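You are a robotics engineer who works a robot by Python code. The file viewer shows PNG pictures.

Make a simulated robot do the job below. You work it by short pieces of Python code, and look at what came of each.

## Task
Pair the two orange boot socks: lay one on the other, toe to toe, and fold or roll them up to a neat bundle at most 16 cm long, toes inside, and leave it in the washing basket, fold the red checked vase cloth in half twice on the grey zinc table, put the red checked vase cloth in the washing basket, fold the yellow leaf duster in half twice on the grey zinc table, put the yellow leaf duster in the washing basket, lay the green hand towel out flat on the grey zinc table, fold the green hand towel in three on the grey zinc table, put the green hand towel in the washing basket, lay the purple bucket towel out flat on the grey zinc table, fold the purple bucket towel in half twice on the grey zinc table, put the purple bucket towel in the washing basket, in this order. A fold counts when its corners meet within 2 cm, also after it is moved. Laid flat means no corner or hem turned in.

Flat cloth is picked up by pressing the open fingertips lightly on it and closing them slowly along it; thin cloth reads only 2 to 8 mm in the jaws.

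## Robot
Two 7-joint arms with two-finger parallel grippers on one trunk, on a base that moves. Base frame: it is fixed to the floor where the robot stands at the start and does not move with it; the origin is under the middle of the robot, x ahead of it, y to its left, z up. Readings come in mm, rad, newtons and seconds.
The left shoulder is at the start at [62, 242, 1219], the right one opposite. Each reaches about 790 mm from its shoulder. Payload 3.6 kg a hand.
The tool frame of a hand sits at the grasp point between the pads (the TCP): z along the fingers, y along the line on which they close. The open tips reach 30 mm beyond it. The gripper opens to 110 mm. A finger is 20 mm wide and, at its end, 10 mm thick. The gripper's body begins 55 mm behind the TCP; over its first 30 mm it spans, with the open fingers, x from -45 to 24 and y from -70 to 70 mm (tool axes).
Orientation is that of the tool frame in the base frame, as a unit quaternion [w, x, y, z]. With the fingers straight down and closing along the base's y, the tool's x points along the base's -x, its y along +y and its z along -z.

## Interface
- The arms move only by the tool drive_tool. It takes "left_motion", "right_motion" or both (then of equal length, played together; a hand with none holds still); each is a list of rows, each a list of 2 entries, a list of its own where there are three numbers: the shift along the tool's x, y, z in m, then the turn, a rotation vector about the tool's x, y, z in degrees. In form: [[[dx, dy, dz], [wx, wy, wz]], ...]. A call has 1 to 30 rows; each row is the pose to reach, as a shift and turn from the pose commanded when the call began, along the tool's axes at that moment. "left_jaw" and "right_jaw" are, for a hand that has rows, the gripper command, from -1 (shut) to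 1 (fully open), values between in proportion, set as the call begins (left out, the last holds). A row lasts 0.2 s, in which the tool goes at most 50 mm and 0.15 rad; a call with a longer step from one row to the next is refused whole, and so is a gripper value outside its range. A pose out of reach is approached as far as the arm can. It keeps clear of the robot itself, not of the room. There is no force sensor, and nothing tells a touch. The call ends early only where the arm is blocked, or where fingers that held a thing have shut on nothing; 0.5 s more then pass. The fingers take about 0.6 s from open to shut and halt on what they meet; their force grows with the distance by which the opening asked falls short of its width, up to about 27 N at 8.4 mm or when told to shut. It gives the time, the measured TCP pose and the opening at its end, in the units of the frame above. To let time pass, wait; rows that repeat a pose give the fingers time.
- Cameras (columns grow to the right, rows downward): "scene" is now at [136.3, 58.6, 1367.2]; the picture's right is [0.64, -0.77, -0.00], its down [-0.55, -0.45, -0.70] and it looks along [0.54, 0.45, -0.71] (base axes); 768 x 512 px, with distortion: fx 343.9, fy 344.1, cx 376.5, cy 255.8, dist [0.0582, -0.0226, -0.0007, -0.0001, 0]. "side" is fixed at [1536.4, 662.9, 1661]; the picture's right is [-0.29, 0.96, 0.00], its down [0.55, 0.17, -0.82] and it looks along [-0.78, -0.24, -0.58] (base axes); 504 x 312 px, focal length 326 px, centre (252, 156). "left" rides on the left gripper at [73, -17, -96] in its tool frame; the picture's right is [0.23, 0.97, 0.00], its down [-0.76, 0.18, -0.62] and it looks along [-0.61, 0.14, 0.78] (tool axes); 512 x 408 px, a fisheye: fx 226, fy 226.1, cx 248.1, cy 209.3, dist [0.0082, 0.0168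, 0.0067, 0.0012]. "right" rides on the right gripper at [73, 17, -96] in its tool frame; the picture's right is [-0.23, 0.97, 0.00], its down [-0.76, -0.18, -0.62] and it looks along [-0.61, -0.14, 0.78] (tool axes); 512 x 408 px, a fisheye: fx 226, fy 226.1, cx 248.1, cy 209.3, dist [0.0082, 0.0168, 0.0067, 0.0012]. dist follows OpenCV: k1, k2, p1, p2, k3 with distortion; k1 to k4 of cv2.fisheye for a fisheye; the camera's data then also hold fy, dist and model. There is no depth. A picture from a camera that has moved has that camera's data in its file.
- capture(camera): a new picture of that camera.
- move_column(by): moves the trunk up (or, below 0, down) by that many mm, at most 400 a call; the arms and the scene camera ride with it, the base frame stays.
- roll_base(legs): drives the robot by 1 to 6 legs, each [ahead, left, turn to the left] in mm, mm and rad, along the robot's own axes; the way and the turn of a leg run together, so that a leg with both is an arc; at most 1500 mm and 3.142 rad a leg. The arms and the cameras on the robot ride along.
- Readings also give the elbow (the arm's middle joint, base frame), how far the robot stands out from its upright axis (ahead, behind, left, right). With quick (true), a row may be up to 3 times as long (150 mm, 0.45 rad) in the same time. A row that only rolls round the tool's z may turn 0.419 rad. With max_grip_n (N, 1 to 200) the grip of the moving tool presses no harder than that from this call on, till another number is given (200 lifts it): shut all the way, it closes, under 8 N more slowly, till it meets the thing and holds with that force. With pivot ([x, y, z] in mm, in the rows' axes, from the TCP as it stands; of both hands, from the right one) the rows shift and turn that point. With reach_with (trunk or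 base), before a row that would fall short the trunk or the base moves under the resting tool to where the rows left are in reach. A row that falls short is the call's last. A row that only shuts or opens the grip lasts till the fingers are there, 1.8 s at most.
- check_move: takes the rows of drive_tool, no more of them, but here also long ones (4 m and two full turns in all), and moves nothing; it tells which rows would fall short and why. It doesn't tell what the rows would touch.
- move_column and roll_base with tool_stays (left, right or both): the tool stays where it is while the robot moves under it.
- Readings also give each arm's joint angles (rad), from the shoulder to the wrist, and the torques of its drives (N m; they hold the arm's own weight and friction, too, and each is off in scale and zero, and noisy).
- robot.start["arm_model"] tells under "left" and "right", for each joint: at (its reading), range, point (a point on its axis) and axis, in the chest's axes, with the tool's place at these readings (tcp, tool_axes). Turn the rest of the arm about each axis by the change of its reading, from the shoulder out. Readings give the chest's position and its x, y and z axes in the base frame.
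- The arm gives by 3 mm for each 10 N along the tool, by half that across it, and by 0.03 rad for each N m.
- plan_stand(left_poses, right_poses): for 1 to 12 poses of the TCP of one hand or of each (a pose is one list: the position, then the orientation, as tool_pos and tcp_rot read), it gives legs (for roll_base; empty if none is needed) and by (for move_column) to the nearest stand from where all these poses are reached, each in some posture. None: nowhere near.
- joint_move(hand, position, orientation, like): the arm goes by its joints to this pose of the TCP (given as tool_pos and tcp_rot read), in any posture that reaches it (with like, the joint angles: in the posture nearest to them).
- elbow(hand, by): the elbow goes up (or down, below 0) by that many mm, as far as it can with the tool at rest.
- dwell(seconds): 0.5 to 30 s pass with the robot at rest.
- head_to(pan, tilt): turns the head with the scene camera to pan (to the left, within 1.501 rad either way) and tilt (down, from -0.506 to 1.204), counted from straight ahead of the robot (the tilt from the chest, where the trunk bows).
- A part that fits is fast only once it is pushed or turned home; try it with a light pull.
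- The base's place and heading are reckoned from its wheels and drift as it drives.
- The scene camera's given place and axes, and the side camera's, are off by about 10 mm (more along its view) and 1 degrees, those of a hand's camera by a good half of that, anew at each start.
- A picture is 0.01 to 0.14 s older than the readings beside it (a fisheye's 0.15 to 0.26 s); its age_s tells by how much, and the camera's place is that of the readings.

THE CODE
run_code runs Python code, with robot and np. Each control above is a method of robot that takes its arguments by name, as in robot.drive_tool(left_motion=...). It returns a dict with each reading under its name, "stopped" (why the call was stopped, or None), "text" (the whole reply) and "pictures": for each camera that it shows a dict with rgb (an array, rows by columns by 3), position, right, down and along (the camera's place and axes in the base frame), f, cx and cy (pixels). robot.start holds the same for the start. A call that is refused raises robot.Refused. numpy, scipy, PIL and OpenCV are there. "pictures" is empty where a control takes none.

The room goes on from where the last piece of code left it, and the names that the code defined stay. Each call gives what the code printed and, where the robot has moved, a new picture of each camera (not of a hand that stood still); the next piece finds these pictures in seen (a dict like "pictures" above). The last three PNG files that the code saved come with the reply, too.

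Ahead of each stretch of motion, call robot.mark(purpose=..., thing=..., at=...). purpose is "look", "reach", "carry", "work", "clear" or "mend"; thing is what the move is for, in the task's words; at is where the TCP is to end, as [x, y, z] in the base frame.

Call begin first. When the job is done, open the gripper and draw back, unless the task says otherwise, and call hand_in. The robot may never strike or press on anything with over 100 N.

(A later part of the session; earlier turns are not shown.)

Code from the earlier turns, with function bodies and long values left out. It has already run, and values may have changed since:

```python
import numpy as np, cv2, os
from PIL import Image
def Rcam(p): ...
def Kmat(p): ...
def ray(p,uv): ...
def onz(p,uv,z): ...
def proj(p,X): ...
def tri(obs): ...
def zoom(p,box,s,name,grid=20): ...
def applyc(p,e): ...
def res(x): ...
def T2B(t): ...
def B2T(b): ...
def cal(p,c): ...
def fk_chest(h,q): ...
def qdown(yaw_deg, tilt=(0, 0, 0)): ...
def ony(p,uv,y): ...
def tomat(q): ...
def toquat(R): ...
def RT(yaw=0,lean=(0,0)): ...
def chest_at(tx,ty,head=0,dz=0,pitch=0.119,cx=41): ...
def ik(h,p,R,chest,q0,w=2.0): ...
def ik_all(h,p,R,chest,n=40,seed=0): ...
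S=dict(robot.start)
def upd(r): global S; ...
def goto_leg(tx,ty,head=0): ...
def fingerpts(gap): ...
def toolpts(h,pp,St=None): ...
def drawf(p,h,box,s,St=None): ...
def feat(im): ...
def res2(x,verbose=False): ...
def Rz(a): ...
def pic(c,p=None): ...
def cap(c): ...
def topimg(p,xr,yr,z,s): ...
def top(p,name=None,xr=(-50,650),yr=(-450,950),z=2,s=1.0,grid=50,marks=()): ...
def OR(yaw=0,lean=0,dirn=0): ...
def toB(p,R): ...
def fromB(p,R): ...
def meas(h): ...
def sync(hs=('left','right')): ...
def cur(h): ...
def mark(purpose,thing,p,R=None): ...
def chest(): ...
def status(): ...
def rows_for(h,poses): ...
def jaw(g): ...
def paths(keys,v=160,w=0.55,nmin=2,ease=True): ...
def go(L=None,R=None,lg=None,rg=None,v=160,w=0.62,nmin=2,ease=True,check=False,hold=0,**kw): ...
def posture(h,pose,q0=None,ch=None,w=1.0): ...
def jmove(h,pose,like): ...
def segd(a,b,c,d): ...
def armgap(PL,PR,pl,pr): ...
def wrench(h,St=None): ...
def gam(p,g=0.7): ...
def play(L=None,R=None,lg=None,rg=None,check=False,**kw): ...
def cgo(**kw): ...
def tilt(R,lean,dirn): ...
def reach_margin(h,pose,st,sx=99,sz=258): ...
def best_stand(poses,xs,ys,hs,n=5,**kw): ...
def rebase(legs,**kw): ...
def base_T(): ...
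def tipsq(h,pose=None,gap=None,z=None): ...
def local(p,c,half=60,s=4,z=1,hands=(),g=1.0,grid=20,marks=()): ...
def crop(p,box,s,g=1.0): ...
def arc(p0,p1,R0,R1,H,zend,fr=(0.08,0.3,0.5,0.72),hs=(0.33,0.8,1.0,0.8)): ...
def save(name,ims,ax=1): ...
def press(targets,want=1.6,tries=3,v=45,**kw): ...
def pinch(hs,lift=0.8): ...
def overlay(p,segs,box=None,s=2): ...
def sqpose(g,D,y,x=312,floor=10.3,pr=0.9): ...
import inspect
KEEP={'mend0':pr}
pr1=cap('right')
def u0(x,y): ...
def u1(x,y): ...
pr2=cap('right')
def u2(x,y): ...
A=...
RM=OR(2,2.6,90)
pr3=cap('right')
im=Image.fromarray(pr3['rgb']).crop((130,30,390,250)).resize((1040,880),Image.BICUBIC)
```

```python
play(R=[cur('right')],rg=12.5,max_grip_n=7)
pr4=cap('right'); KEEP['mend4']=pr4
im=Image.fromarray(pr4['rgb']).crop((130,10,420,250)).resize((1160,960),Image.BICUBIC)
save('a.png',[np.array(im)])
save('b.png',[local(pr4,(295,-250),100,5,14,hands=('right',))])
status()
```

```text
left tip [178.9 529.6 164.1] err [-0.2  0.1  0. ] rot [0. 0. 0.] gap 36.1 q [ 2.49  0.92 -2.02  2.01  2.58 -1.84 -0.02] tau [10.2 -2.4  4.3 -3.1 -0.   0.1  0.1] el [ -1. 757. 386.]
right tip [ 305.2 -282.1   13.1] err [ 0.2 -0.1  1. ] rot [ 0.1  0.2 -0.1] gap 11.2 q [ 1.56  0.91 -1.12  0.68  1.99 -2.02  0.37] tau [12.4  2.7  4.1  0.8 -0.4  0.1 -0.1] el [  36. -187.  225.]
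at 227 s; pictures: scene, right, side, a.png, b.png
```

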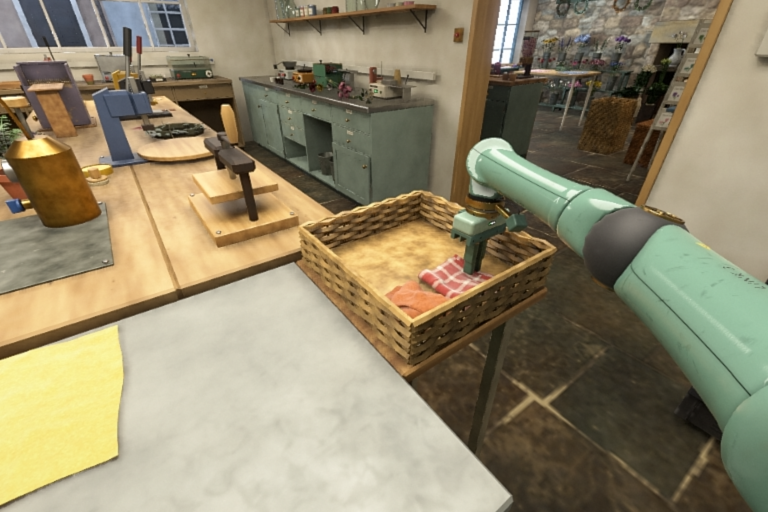

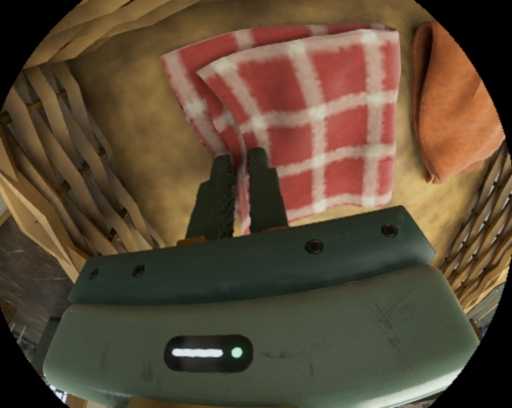

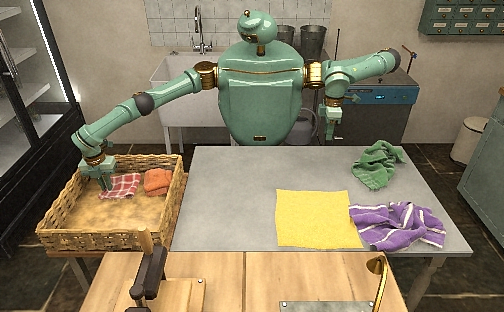

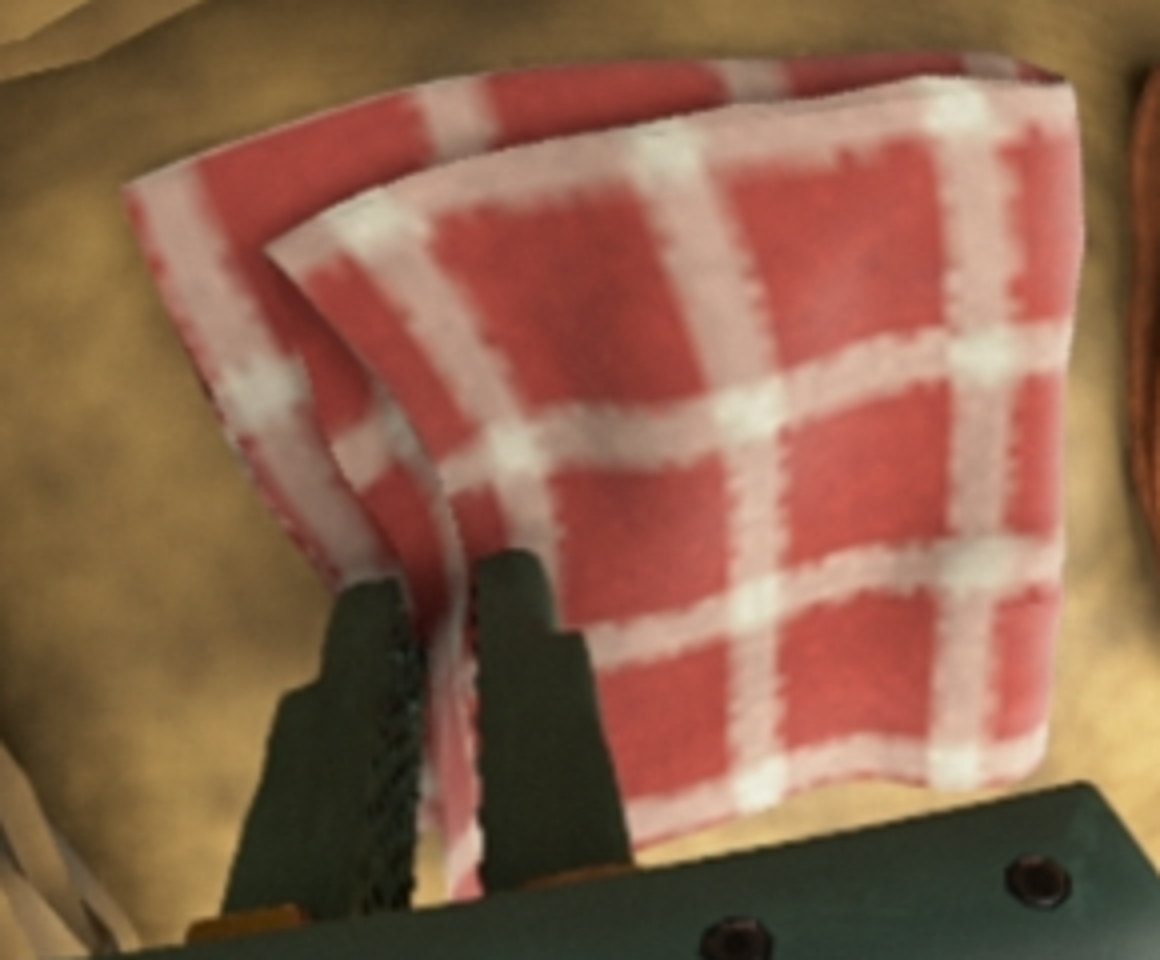

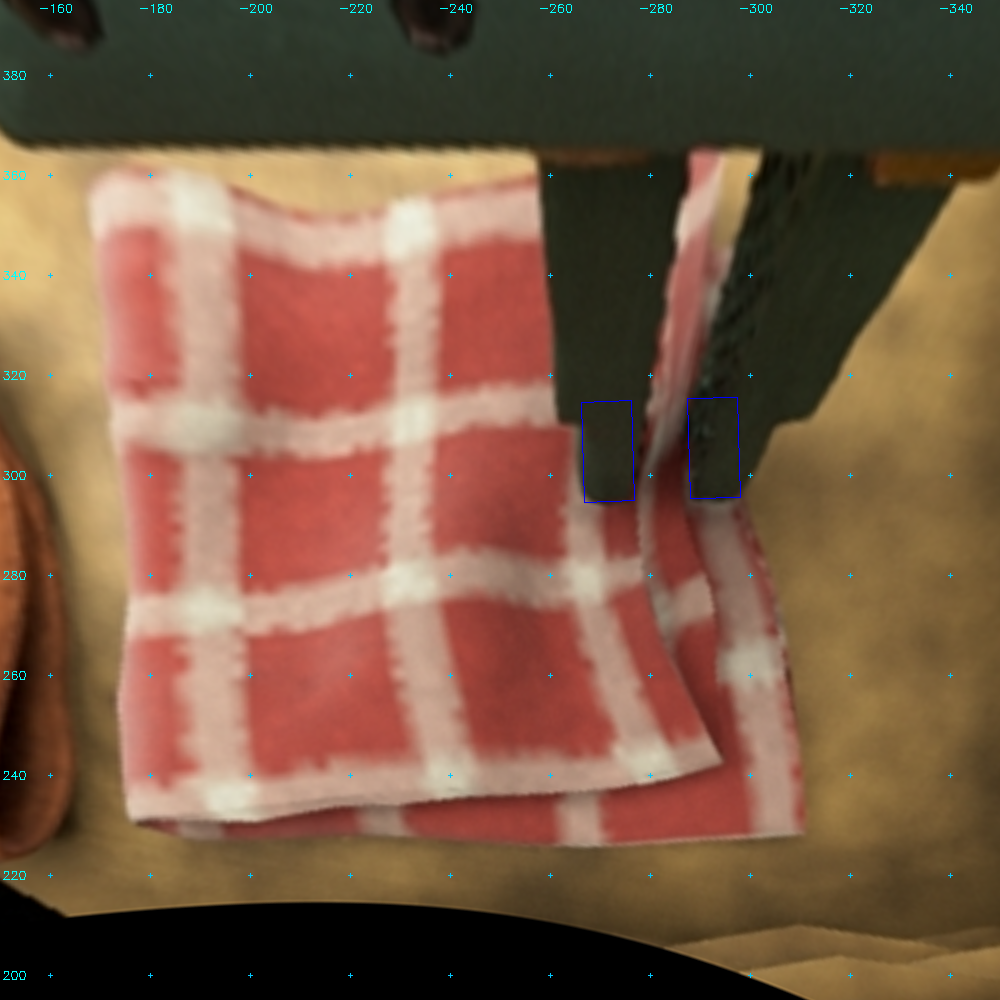

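```python
play(R=[cur('right')],rg=0,max_grip_n=7)
print(S['right_finger_gap'])
p0,R0=cur('right')
play(R=[(p0+[0,0,3],R0),(p0+[-1,-1,7],R0)],rg=0,max_grip_n=12)
pr5=cap('right'); KEEP['mend5']=pr5
im=Image.fromarray(pr5['rgb']).crop((130,10,420,250)).resize((1160,960),Image.BICUBIC)
save('a.png',[np.array(im)])
save('b.png',[local(pr5,(295,-250),100,5,14,hands=('right',))])
status()
```

```text
2.6
left tip [179.  529.1 164.3] err [-0.1 -0.4  0.2] rot [0. 0. 0.] gap 36.1 q [ 2.49  0.92 -2.02  2.01  2.58 -1.84 -0.02] tau [10.2 -2.7  4.2 -2.8 -0.1  0.1  0.1] el [ -1. 757. 386.]
right tip [ 304.1 -283.1   19. ] err [ 0.1 -0.1 -0.1] rot [0.2 0.2 0.1] gap 2.6 q [ 1.57  0.91 -1.12  0.68  2.   -2.04  0.38] tau [14.3  2.2  4.7  1.  -0.2  0.  -0. ] el [  35. -189.  227.]
at 229 s; pictures: scene, right, side, a.png, b.png
```

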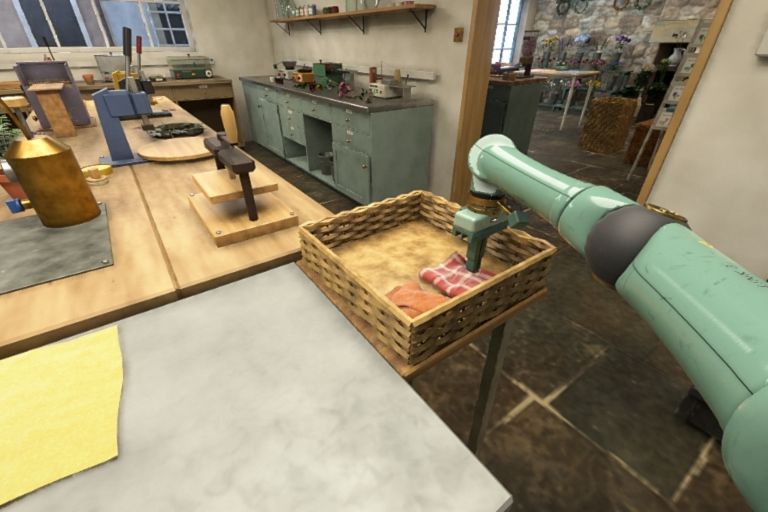

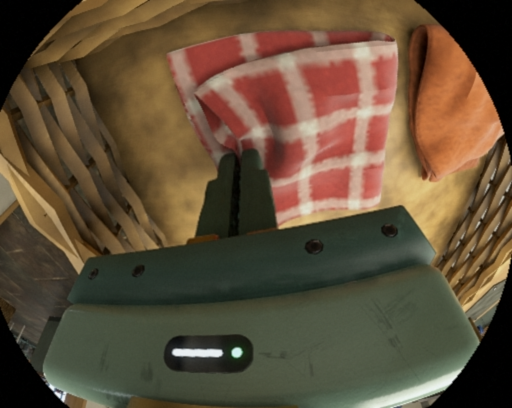

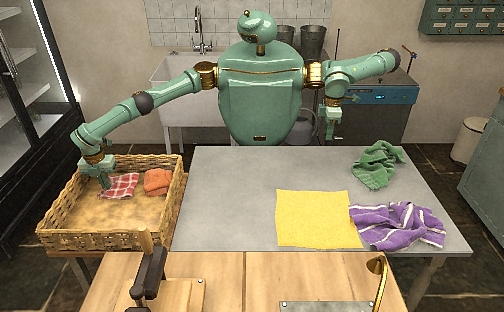

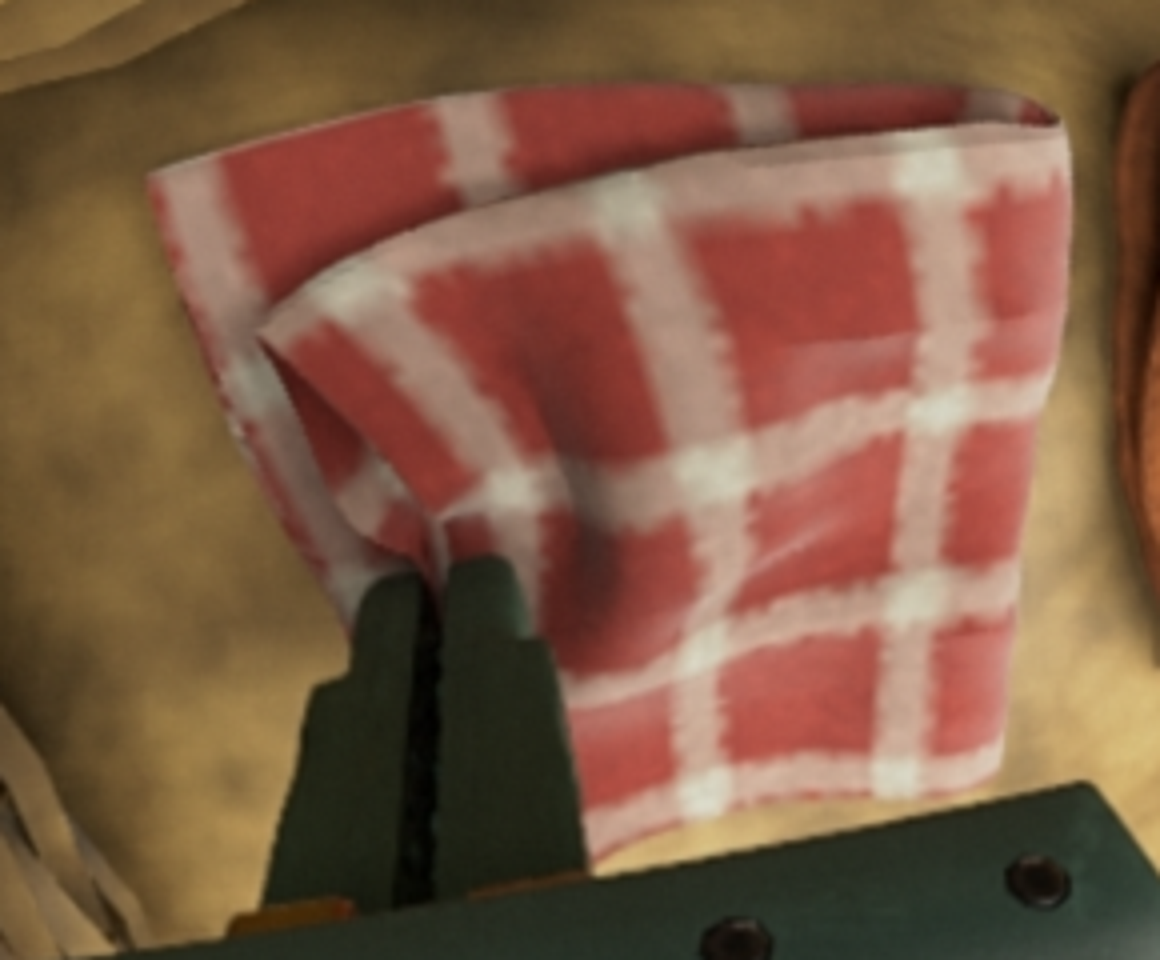

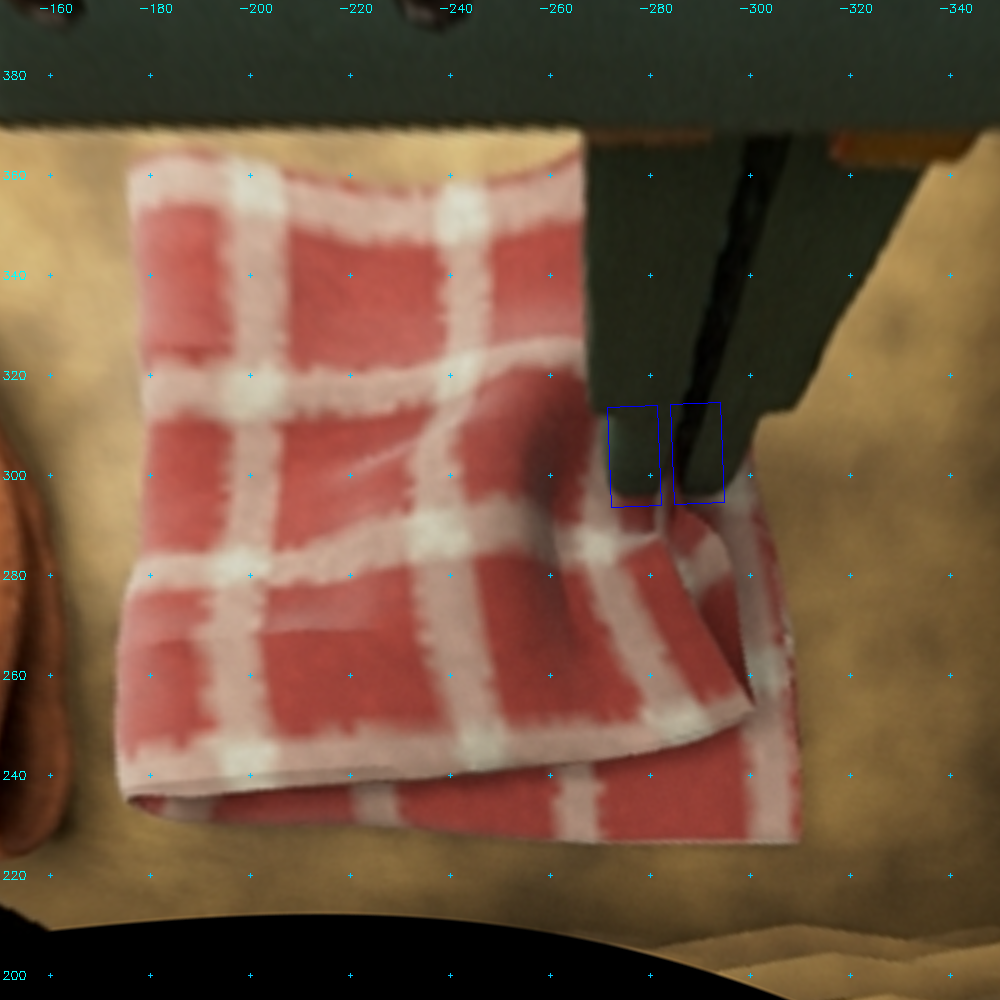

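```python
p0,R0=cur('right')
mark('mend','red checked vase cloth',p0+[-7,-11,0],R0)
go(R=[(p0+[-7,-11,0],R0)],v=25)
pr6=cap('right'); KEEP['mend6']=pr6
im=Image.fromarray(pr6['rgb']).crop((130,10,440,250)).resize((1240,960),Image.BICUBIC)
save('a.png',[np.array(im)])
save('b.png',[local(pr6,(295,-250),100,5,14,hands=('right',))])
status()
```

```text
left tip [179.1 529.1 164.2] err [-0.  -0.4  0.1] rot [0. 0. 0.] gap 36.1 q [ 2.49  0.92 -2.02  2.01  2.58 -1.84 -0.02] tau [10.4 -2.8  4.2 -2.8 -0.   0.1  0. ] el [ -1. 757. 386.]
right tip [ 297.3 -294.2   19.2] err [ 0.3 -0.2  0.1] rot [0.3 0.2 0.1] gap 2.6 q [ 1.57  0.92 -1.11  0.67  2.   -2.04  0.35] tau [13.5  2.4  4.9  1.4 -0.2  0.1 -0. ] el [  31. -193.  227.]
at 230 s; pictures: scene, right, side, a.png, b.png
```

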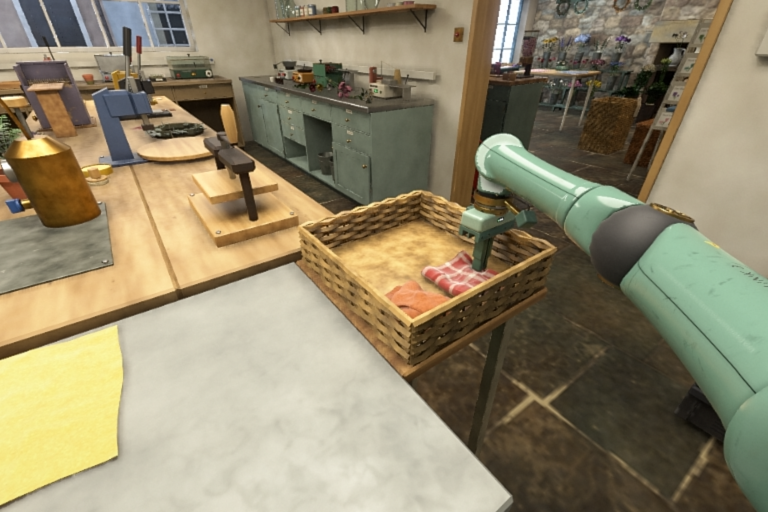

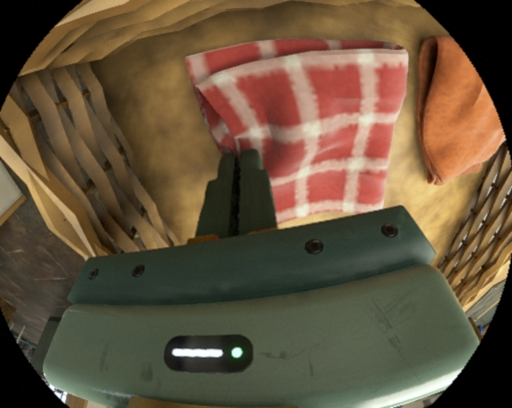

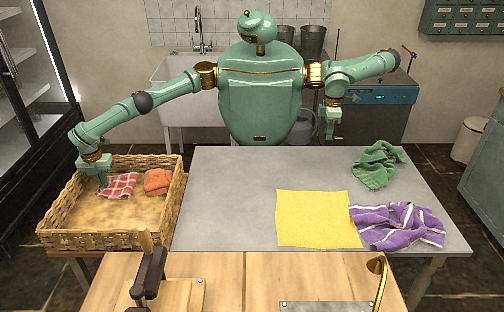

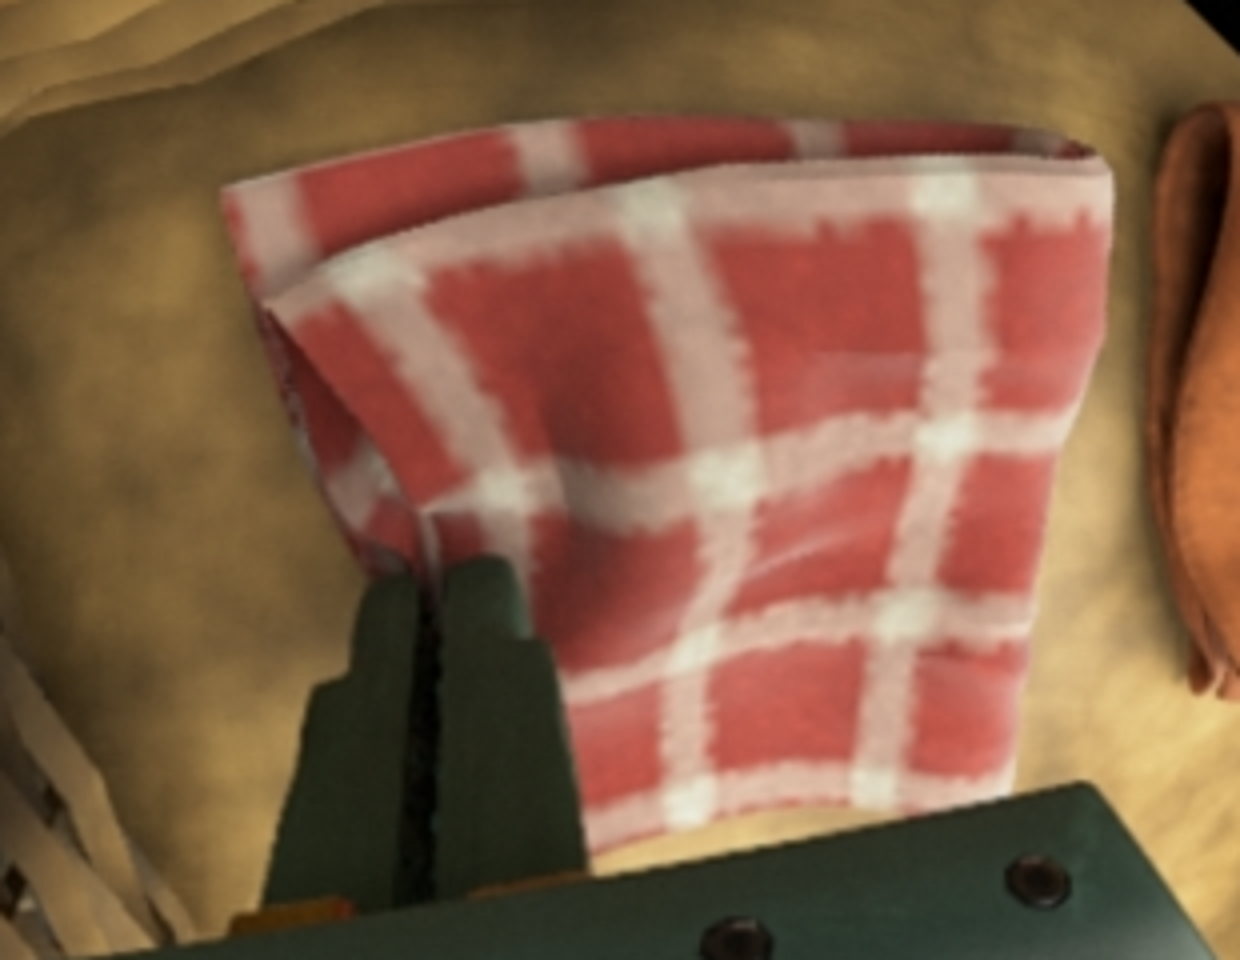

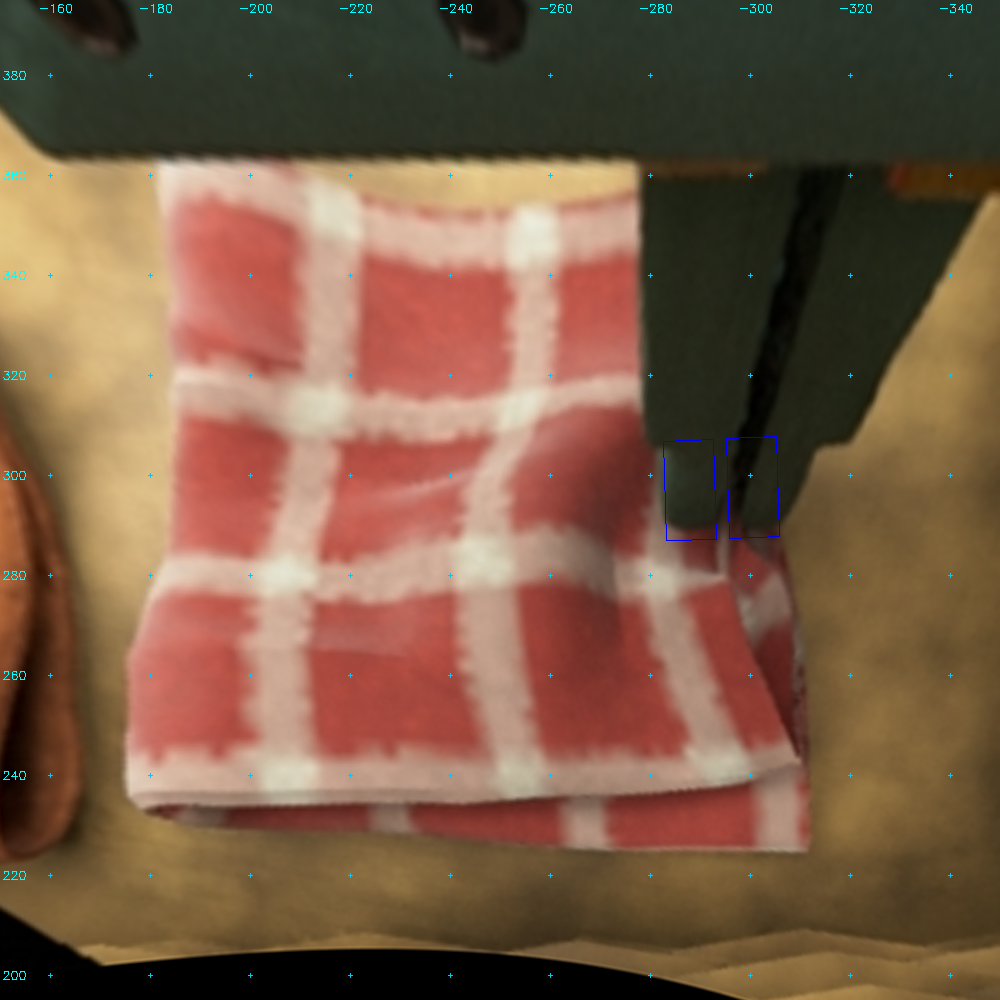

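```python
p0,R0=cur('right')
mark('clear','red checked vase cloth',[300,-290,48],R0)
play(R=[(p0+[0,0,-2],R0)],rg=24,max_grip_n=12)
go(R=[(p0+[0,-2,12],R0),(np.array([300,-292,48]),R0)],v=70)
pr7=cap('right'); KEEP['mend7']=pr7
im=Image.fromarray(pr7['rgb']).crop((160,10,440,250)).resize((1120,960),Image.BICUBIC)
save('a.png',[np.array(im)])
save('b.png',[local(pr7,(295,-250),100,5,14,hands=('right',))])
ps=cap('scene'); save('c.png',[np.array(Image.fromarray(ps['rgb']).crop((380,220,520,320)).resize((980,700),Image.BICUBIC))])
status()
```

```text
left tip [179.2 529.1 164.1] err [ 0.1 -0.4  0. ] rot [0. 0. 0.] gap 36.1 q [ 2.49  0.92 -2.02  2.01  2.58 -1.84 -0.02] tau [10.5 -2.3  4.  -3.  -0.   0.   0.1] el [ -1. 757. 386.]
right tip [ 299.9 -292.    48. ] err [-0.1  0.   0. ] rot [-0.1  0.5  0.1] gap 23.4 q [ 1.63  0.91 -1.11  0.66  2.02 -2.14  0.4 ] tau [14.5  1.5  4.1  1.4 -0.2 -0.  -0. ] el [  36. -189.  240.]
at 232 s; pictures: scene, right, side, a.png, b.png, c.png
```

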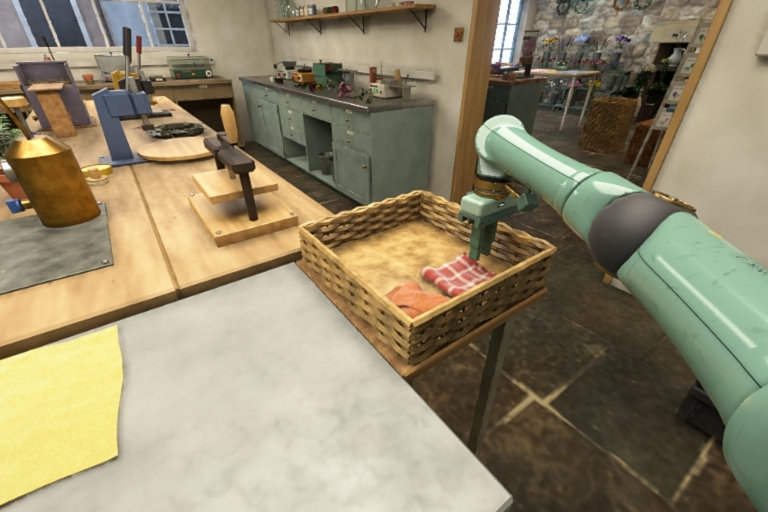

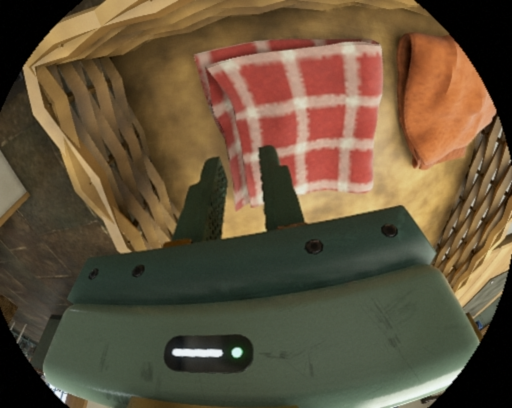

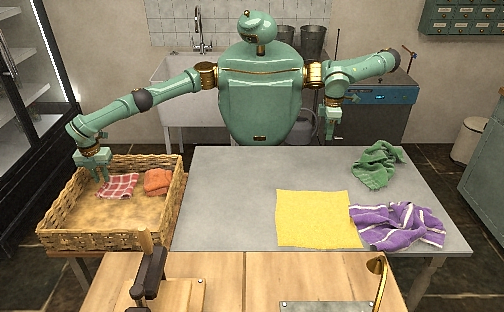

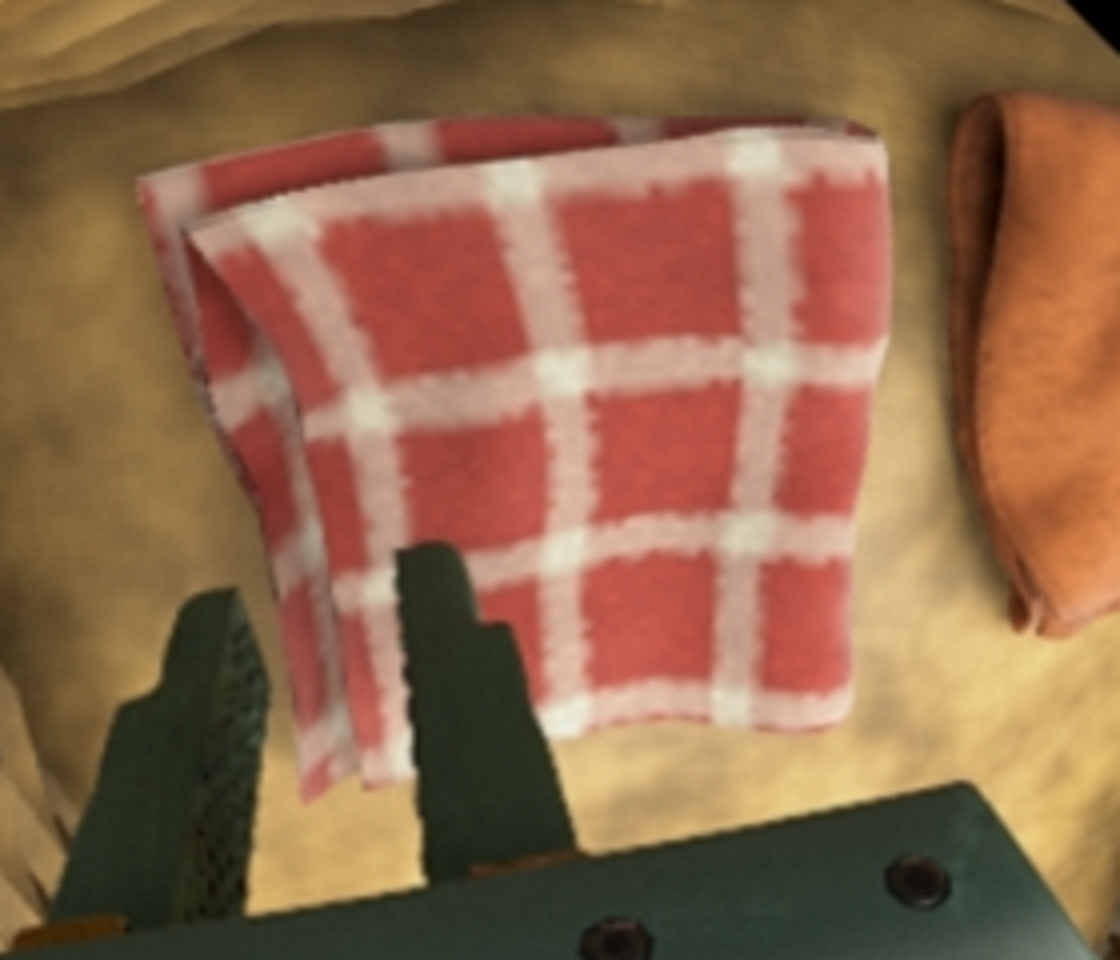

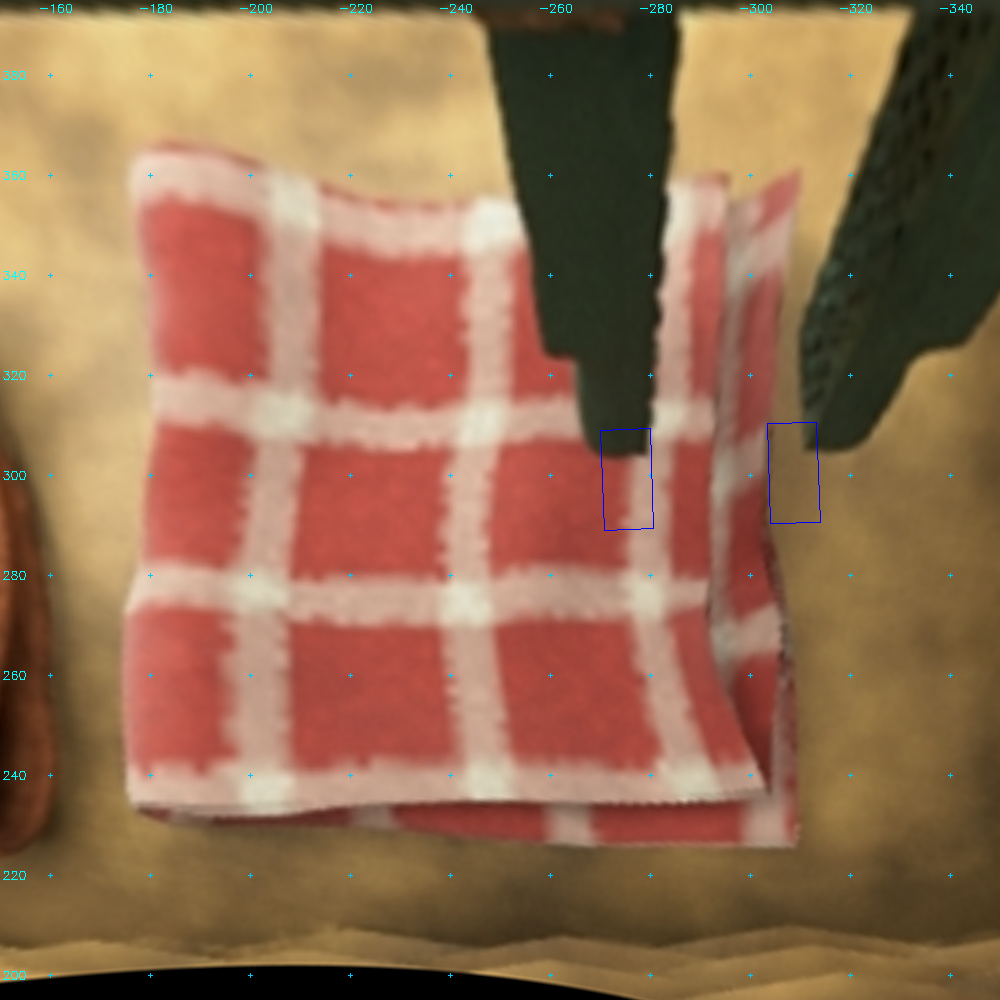

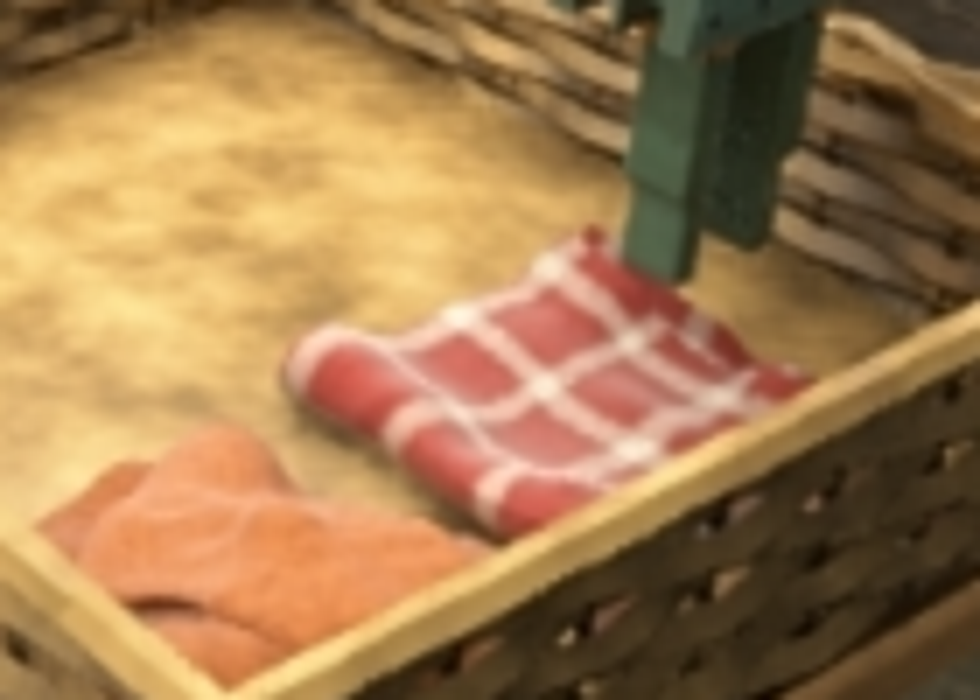

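```python
def u7(x,y): return (160+x/4-0.5,10+y/4-0.5)
def us(x,y): return (380+x/7-0.5,220+y/7-0.5)
A={'TL far':(u7(304,802),us(592,226)),'cross far':(u7(565,718),us(460,315)),'cross mid':(u7(567,545),us(543,388)),'cross edge':(u7(385,595),us(632,342)),'spinecross':(u7(733,705),us(382,352)),'c':(u7(562,372),us(640,452))}
for k,(a,b) in A.items():
    r=tri([(pr7,a),(ps,b)]); print(k,np.round(r[0],1),np.round(r[1],1))
for z in (15,20,25): print(z,onz(pr7,u7(304,802),z).round(1),onz(pr7,u7(364,787),z).round(1),onz(pr7,u7(187,233),z).round(1))
print(onz(pr7,u7(137,180),11).round(1))
```

```text
TL far [ 351.3 -307.8   25.1] [0.3 0.3]
cross far [ 348.4 -249.1   15.8] [0.2 0.2]
cross mid [ 309.9 -245.1   12.1] [0.1 0.1]
cross edge [ 312.  -283.2   13.3] [1.4 1.4]
spinecross [ 346.2 -212.5   20.4] [2.7 2.7]
c [ 273.4 -243.6   12.6] [1.2 1.2]
15 [[ 359.5 -309.5   15. ]] [[ 358.3 -295.4   15. ]] [[ 237.3 -303.    15. ]]
20 [[ 355.7 -308.6   20. ]] [[ 354.5 -295.    20. ]] [[ 237.2 -302.4   20. ]]
25 [[ 351.8 -307.8   25. ]] [[ 350.7 -294.5   25. ]] [[ 237.2 -301.7   25. ]]
[[ 225.9 -309.6   11. ]]
at 232 s; pictures: none, as the robot has not moved
```

```python
import linecache
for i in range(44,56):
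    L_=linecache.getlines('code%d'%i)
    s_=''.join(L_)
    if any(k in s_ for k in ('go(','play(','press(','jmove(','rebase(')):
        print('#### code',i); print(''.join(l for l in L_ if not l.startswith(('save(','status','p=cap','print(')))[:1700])
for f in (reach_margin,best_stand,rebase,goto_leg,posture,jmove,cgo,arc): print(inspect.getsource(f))
sd=cap('side')
save('a.png',[top(sd,xr=(0,600),yr=(250,950),z=1,s=1.5)])
```

```text
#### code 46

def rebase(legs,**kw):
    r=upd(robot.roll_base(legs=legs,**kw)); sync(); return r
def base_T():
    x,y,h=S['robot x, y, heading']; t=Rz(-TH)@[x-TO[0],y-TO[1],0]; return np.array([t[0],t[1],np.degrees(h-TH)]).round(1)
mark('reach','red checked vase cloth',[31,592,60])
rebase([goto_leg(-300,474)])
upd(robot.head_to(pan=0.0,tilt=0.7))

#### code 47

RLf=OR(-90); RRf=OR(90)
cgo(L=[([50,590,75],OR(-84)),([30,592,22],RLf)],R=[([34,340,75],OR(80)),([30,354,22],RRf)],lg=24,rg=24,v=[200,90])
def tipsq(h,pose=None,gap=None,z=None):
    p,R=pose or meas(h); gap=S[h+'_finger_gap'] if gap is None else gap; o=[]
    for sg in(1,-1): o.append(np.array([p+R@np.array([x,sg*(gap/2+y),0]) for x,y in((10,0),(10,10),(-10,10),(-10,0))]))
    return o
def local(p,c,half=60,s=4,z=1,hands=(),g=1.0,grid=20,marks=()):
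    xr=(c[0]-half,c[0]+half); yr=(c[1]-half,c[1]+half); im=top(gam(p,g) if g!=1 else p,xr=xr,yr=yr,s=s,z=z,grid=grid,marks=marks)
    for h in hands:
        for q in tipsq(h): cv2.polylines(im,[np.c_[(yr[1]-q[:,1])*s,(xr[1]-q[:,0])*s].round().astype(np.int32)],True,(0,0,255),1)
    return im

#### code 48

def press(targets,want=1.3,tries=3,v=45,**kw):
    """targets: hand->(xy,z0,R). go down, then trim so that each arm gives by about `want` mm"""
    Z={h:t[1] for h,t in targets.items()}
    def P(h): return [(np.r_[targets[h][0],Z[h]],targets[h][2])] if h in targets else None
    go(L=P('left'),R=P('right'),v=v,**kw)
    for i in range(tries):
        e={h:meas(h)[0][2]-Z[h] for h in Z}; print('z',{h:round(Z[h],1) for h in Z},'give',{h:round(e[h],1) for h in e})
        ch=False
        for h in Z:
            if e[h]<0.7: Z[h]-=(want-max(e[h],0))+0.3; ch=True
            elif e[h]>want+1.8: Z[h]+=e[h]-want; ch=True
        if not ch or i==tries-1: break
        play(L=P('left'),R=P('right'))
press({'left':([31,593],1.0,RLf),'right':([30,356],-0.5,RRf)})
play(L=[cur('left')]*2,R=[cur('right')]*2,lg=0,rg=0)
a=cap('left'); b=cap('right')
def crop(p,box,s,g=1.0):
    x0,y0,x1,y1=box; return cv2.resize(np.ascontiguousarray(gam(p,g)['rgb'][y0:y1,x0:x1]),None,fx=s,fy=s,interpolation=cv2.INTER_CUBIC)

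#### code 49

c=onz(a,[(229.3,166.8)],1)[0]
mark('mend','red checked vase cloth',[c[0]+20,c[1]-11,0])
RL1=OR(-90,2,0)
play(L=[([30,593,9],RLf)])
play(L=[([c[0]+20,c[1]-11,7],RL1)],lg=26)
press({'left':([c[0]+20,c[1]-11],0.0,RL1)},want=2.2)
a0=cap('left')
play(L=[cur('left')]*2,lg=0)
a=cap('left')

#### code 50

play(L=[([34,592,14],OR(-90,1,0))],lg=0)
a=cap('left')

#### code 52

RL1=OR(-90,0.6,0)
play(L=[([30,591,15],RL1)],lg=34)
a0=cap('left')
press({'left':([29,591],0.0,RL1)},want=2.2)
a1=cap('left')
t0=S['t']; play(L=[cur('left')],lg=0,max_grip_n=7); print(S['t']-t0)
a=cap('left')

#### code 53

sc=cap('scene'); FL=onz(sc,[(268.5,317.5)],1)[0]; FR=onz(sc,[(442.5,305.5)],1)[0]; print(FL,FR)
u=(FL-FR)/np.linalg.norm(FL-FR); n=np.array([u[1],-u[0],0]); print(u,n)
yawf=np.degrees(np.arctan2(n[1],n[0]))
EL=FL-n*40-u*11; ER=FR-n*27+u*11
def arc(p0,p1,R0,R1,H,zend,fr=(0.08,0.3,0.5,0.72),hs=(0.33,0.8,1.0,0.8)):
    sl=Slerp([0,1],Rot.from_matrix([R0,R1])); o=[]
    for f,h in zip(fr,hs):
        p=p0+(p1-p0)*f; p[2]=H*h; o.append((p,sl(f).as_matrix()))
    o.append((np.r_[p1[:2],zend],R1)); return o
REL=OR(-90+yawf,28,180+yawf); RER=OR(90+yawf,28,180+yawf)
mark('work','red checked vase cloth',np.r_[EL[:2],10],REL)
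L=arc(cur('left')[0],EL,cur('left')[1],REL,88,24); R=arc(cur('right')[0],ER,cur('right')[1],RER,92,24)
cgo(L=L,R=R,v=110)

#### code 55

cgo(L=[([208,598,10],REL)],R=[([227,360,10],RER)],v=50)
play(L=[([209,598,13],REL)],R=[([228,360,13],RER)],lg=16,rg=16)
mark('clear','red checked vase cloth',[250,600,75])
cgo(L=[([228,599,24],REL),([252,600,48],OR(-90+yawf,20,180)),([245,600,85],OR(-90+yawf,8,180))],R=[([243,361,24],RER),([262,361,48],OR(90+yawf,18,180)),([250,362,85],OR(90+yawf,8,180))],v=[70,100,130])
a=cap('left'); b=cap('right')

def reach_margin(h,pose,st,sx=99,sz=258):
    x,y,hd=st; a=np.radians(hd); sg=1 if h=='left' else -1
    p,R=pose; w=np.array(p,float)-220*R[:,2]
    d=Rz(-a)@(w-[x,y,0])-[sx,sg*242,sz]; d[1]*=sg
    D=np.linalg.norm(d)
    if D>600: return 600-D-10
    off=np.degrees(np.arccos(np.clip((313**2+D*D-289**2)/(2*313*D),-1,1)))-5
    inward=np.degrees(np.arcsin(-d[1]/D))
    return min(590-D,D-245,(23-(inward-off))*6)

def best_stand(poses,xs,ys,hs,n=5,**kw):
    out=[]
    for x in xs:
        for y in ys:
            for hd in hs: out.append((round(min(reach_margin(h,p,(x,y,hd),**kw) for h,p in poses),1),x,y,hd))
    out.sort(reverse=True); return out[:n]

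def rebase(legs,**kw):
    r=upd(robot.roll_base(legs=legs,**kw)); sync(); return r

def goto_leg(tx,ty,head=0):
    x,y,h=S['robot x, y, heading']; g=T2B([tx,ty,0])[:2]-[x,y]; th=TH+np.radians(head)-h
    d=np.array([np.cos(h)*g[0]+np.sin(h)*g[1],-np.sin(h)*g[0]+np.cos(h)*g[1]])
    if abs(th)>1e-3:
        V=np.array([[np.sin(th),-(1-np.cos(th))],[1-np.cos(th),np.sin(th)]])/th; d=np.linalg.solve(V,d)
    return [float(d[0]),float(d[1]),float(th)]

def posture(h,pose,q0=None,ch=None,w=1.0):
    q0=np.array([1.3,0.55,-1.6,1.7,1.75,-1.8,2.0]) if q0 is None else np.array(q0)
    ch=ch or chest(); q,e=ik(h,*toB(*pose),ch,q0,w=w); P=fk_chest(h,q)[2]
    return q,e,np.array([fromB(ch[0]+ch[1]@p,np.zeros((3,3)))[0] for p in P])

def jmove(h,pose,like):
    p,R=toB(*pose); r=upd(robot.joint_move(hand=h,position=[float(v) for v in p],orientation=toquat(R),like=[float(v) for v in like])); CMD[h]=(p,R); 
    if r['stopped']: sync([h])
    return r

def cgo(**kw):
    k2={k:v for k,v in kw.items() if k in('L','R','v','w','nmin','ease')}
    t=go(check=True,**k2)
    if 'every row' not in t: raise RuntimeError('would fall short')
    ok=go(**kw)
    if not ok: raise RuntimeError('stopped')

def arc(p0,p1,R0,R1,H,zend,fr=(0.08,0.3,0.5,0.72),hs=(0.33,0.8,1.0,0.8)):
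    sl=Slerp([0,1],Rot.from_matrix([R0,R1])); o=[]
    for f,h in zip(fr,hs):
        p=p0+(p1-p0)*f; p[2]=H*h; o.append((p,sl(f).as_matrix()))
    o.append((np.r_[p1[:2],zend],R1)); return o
at 232 s; pictures: a.png
```

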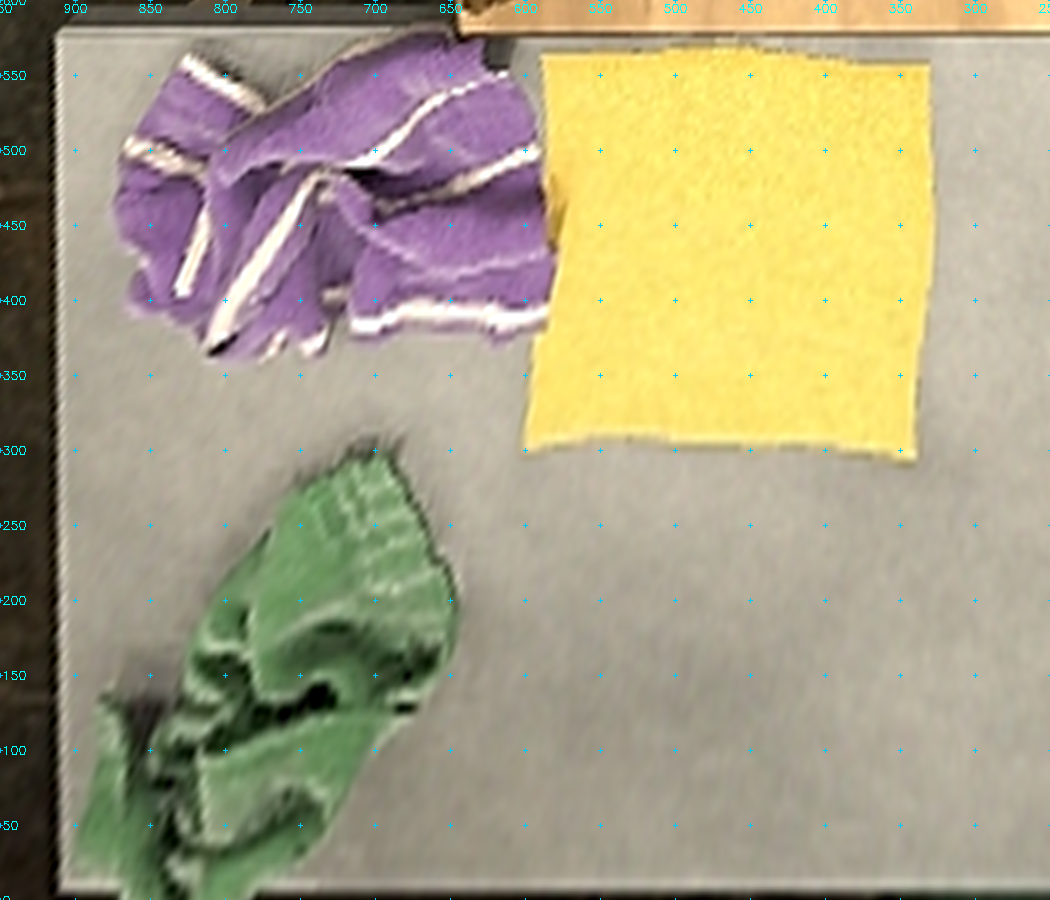

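```python
RLf=OR(-90); RRf=OR(90)
mark('reach','yellow leaf duster',[426,358,95],RRf)
cgo(R=[([298,-285,125],OR(5,3,90)),([310,-60,150],OR(45)),([384,190,95],RRf)],L=[([200,520,160],OR(-91)),([290,470,135],RLf),([391,402,95],RLf)],lg=40,rg=40,v=[150,220,220],max_grip_n=200)
rebase([goto_leg(-228,452)])
upd(robot.head_to(pan=0.0,tilt=0.7))
a=cap('left'); b=cap('right'); sc=cap('scene'); status(); print(base_T())
save('a.png',[top(a,xr=(270,600),yr=(300,630),z=1,s=2.4,grid=20),top(b,xr=(270,600),yr=(300,630),z=1,s=2.4,grid=20)])
save('b.png',[top(sc,xr=(270,600),yr=(300,630),z=1,s=2.4,grid=20)])
```

```text
left tip [434.6 567.2  95.4] err [ 0.2  0.3 -0.1] rot [0. 0. 0.] gap 40.3 q [ 2.01  0.14 -1.91  0.78  2.53 -1.84 -0.4 ] tau [16.9  0.7  3.2 -2.6 -0.   0.   0.1] el [180. 707. 320.]
right tip [428.3 354.8  93.9] err [ 0.1  0.3 -0.1] rot [0. 0. 0.] gap 40.6 q [ 1.69  0.04 -1.02  0.74  1.98 -2.37 -0.08] tau [18.2 -0.7  4.4  2.2 -0.2  0.  -0. ] el [182. 219. 246.]
[-227.1  452.7   -0.3]
at 240 s; pictures: scene, right, left, side, a.png, b.png
```

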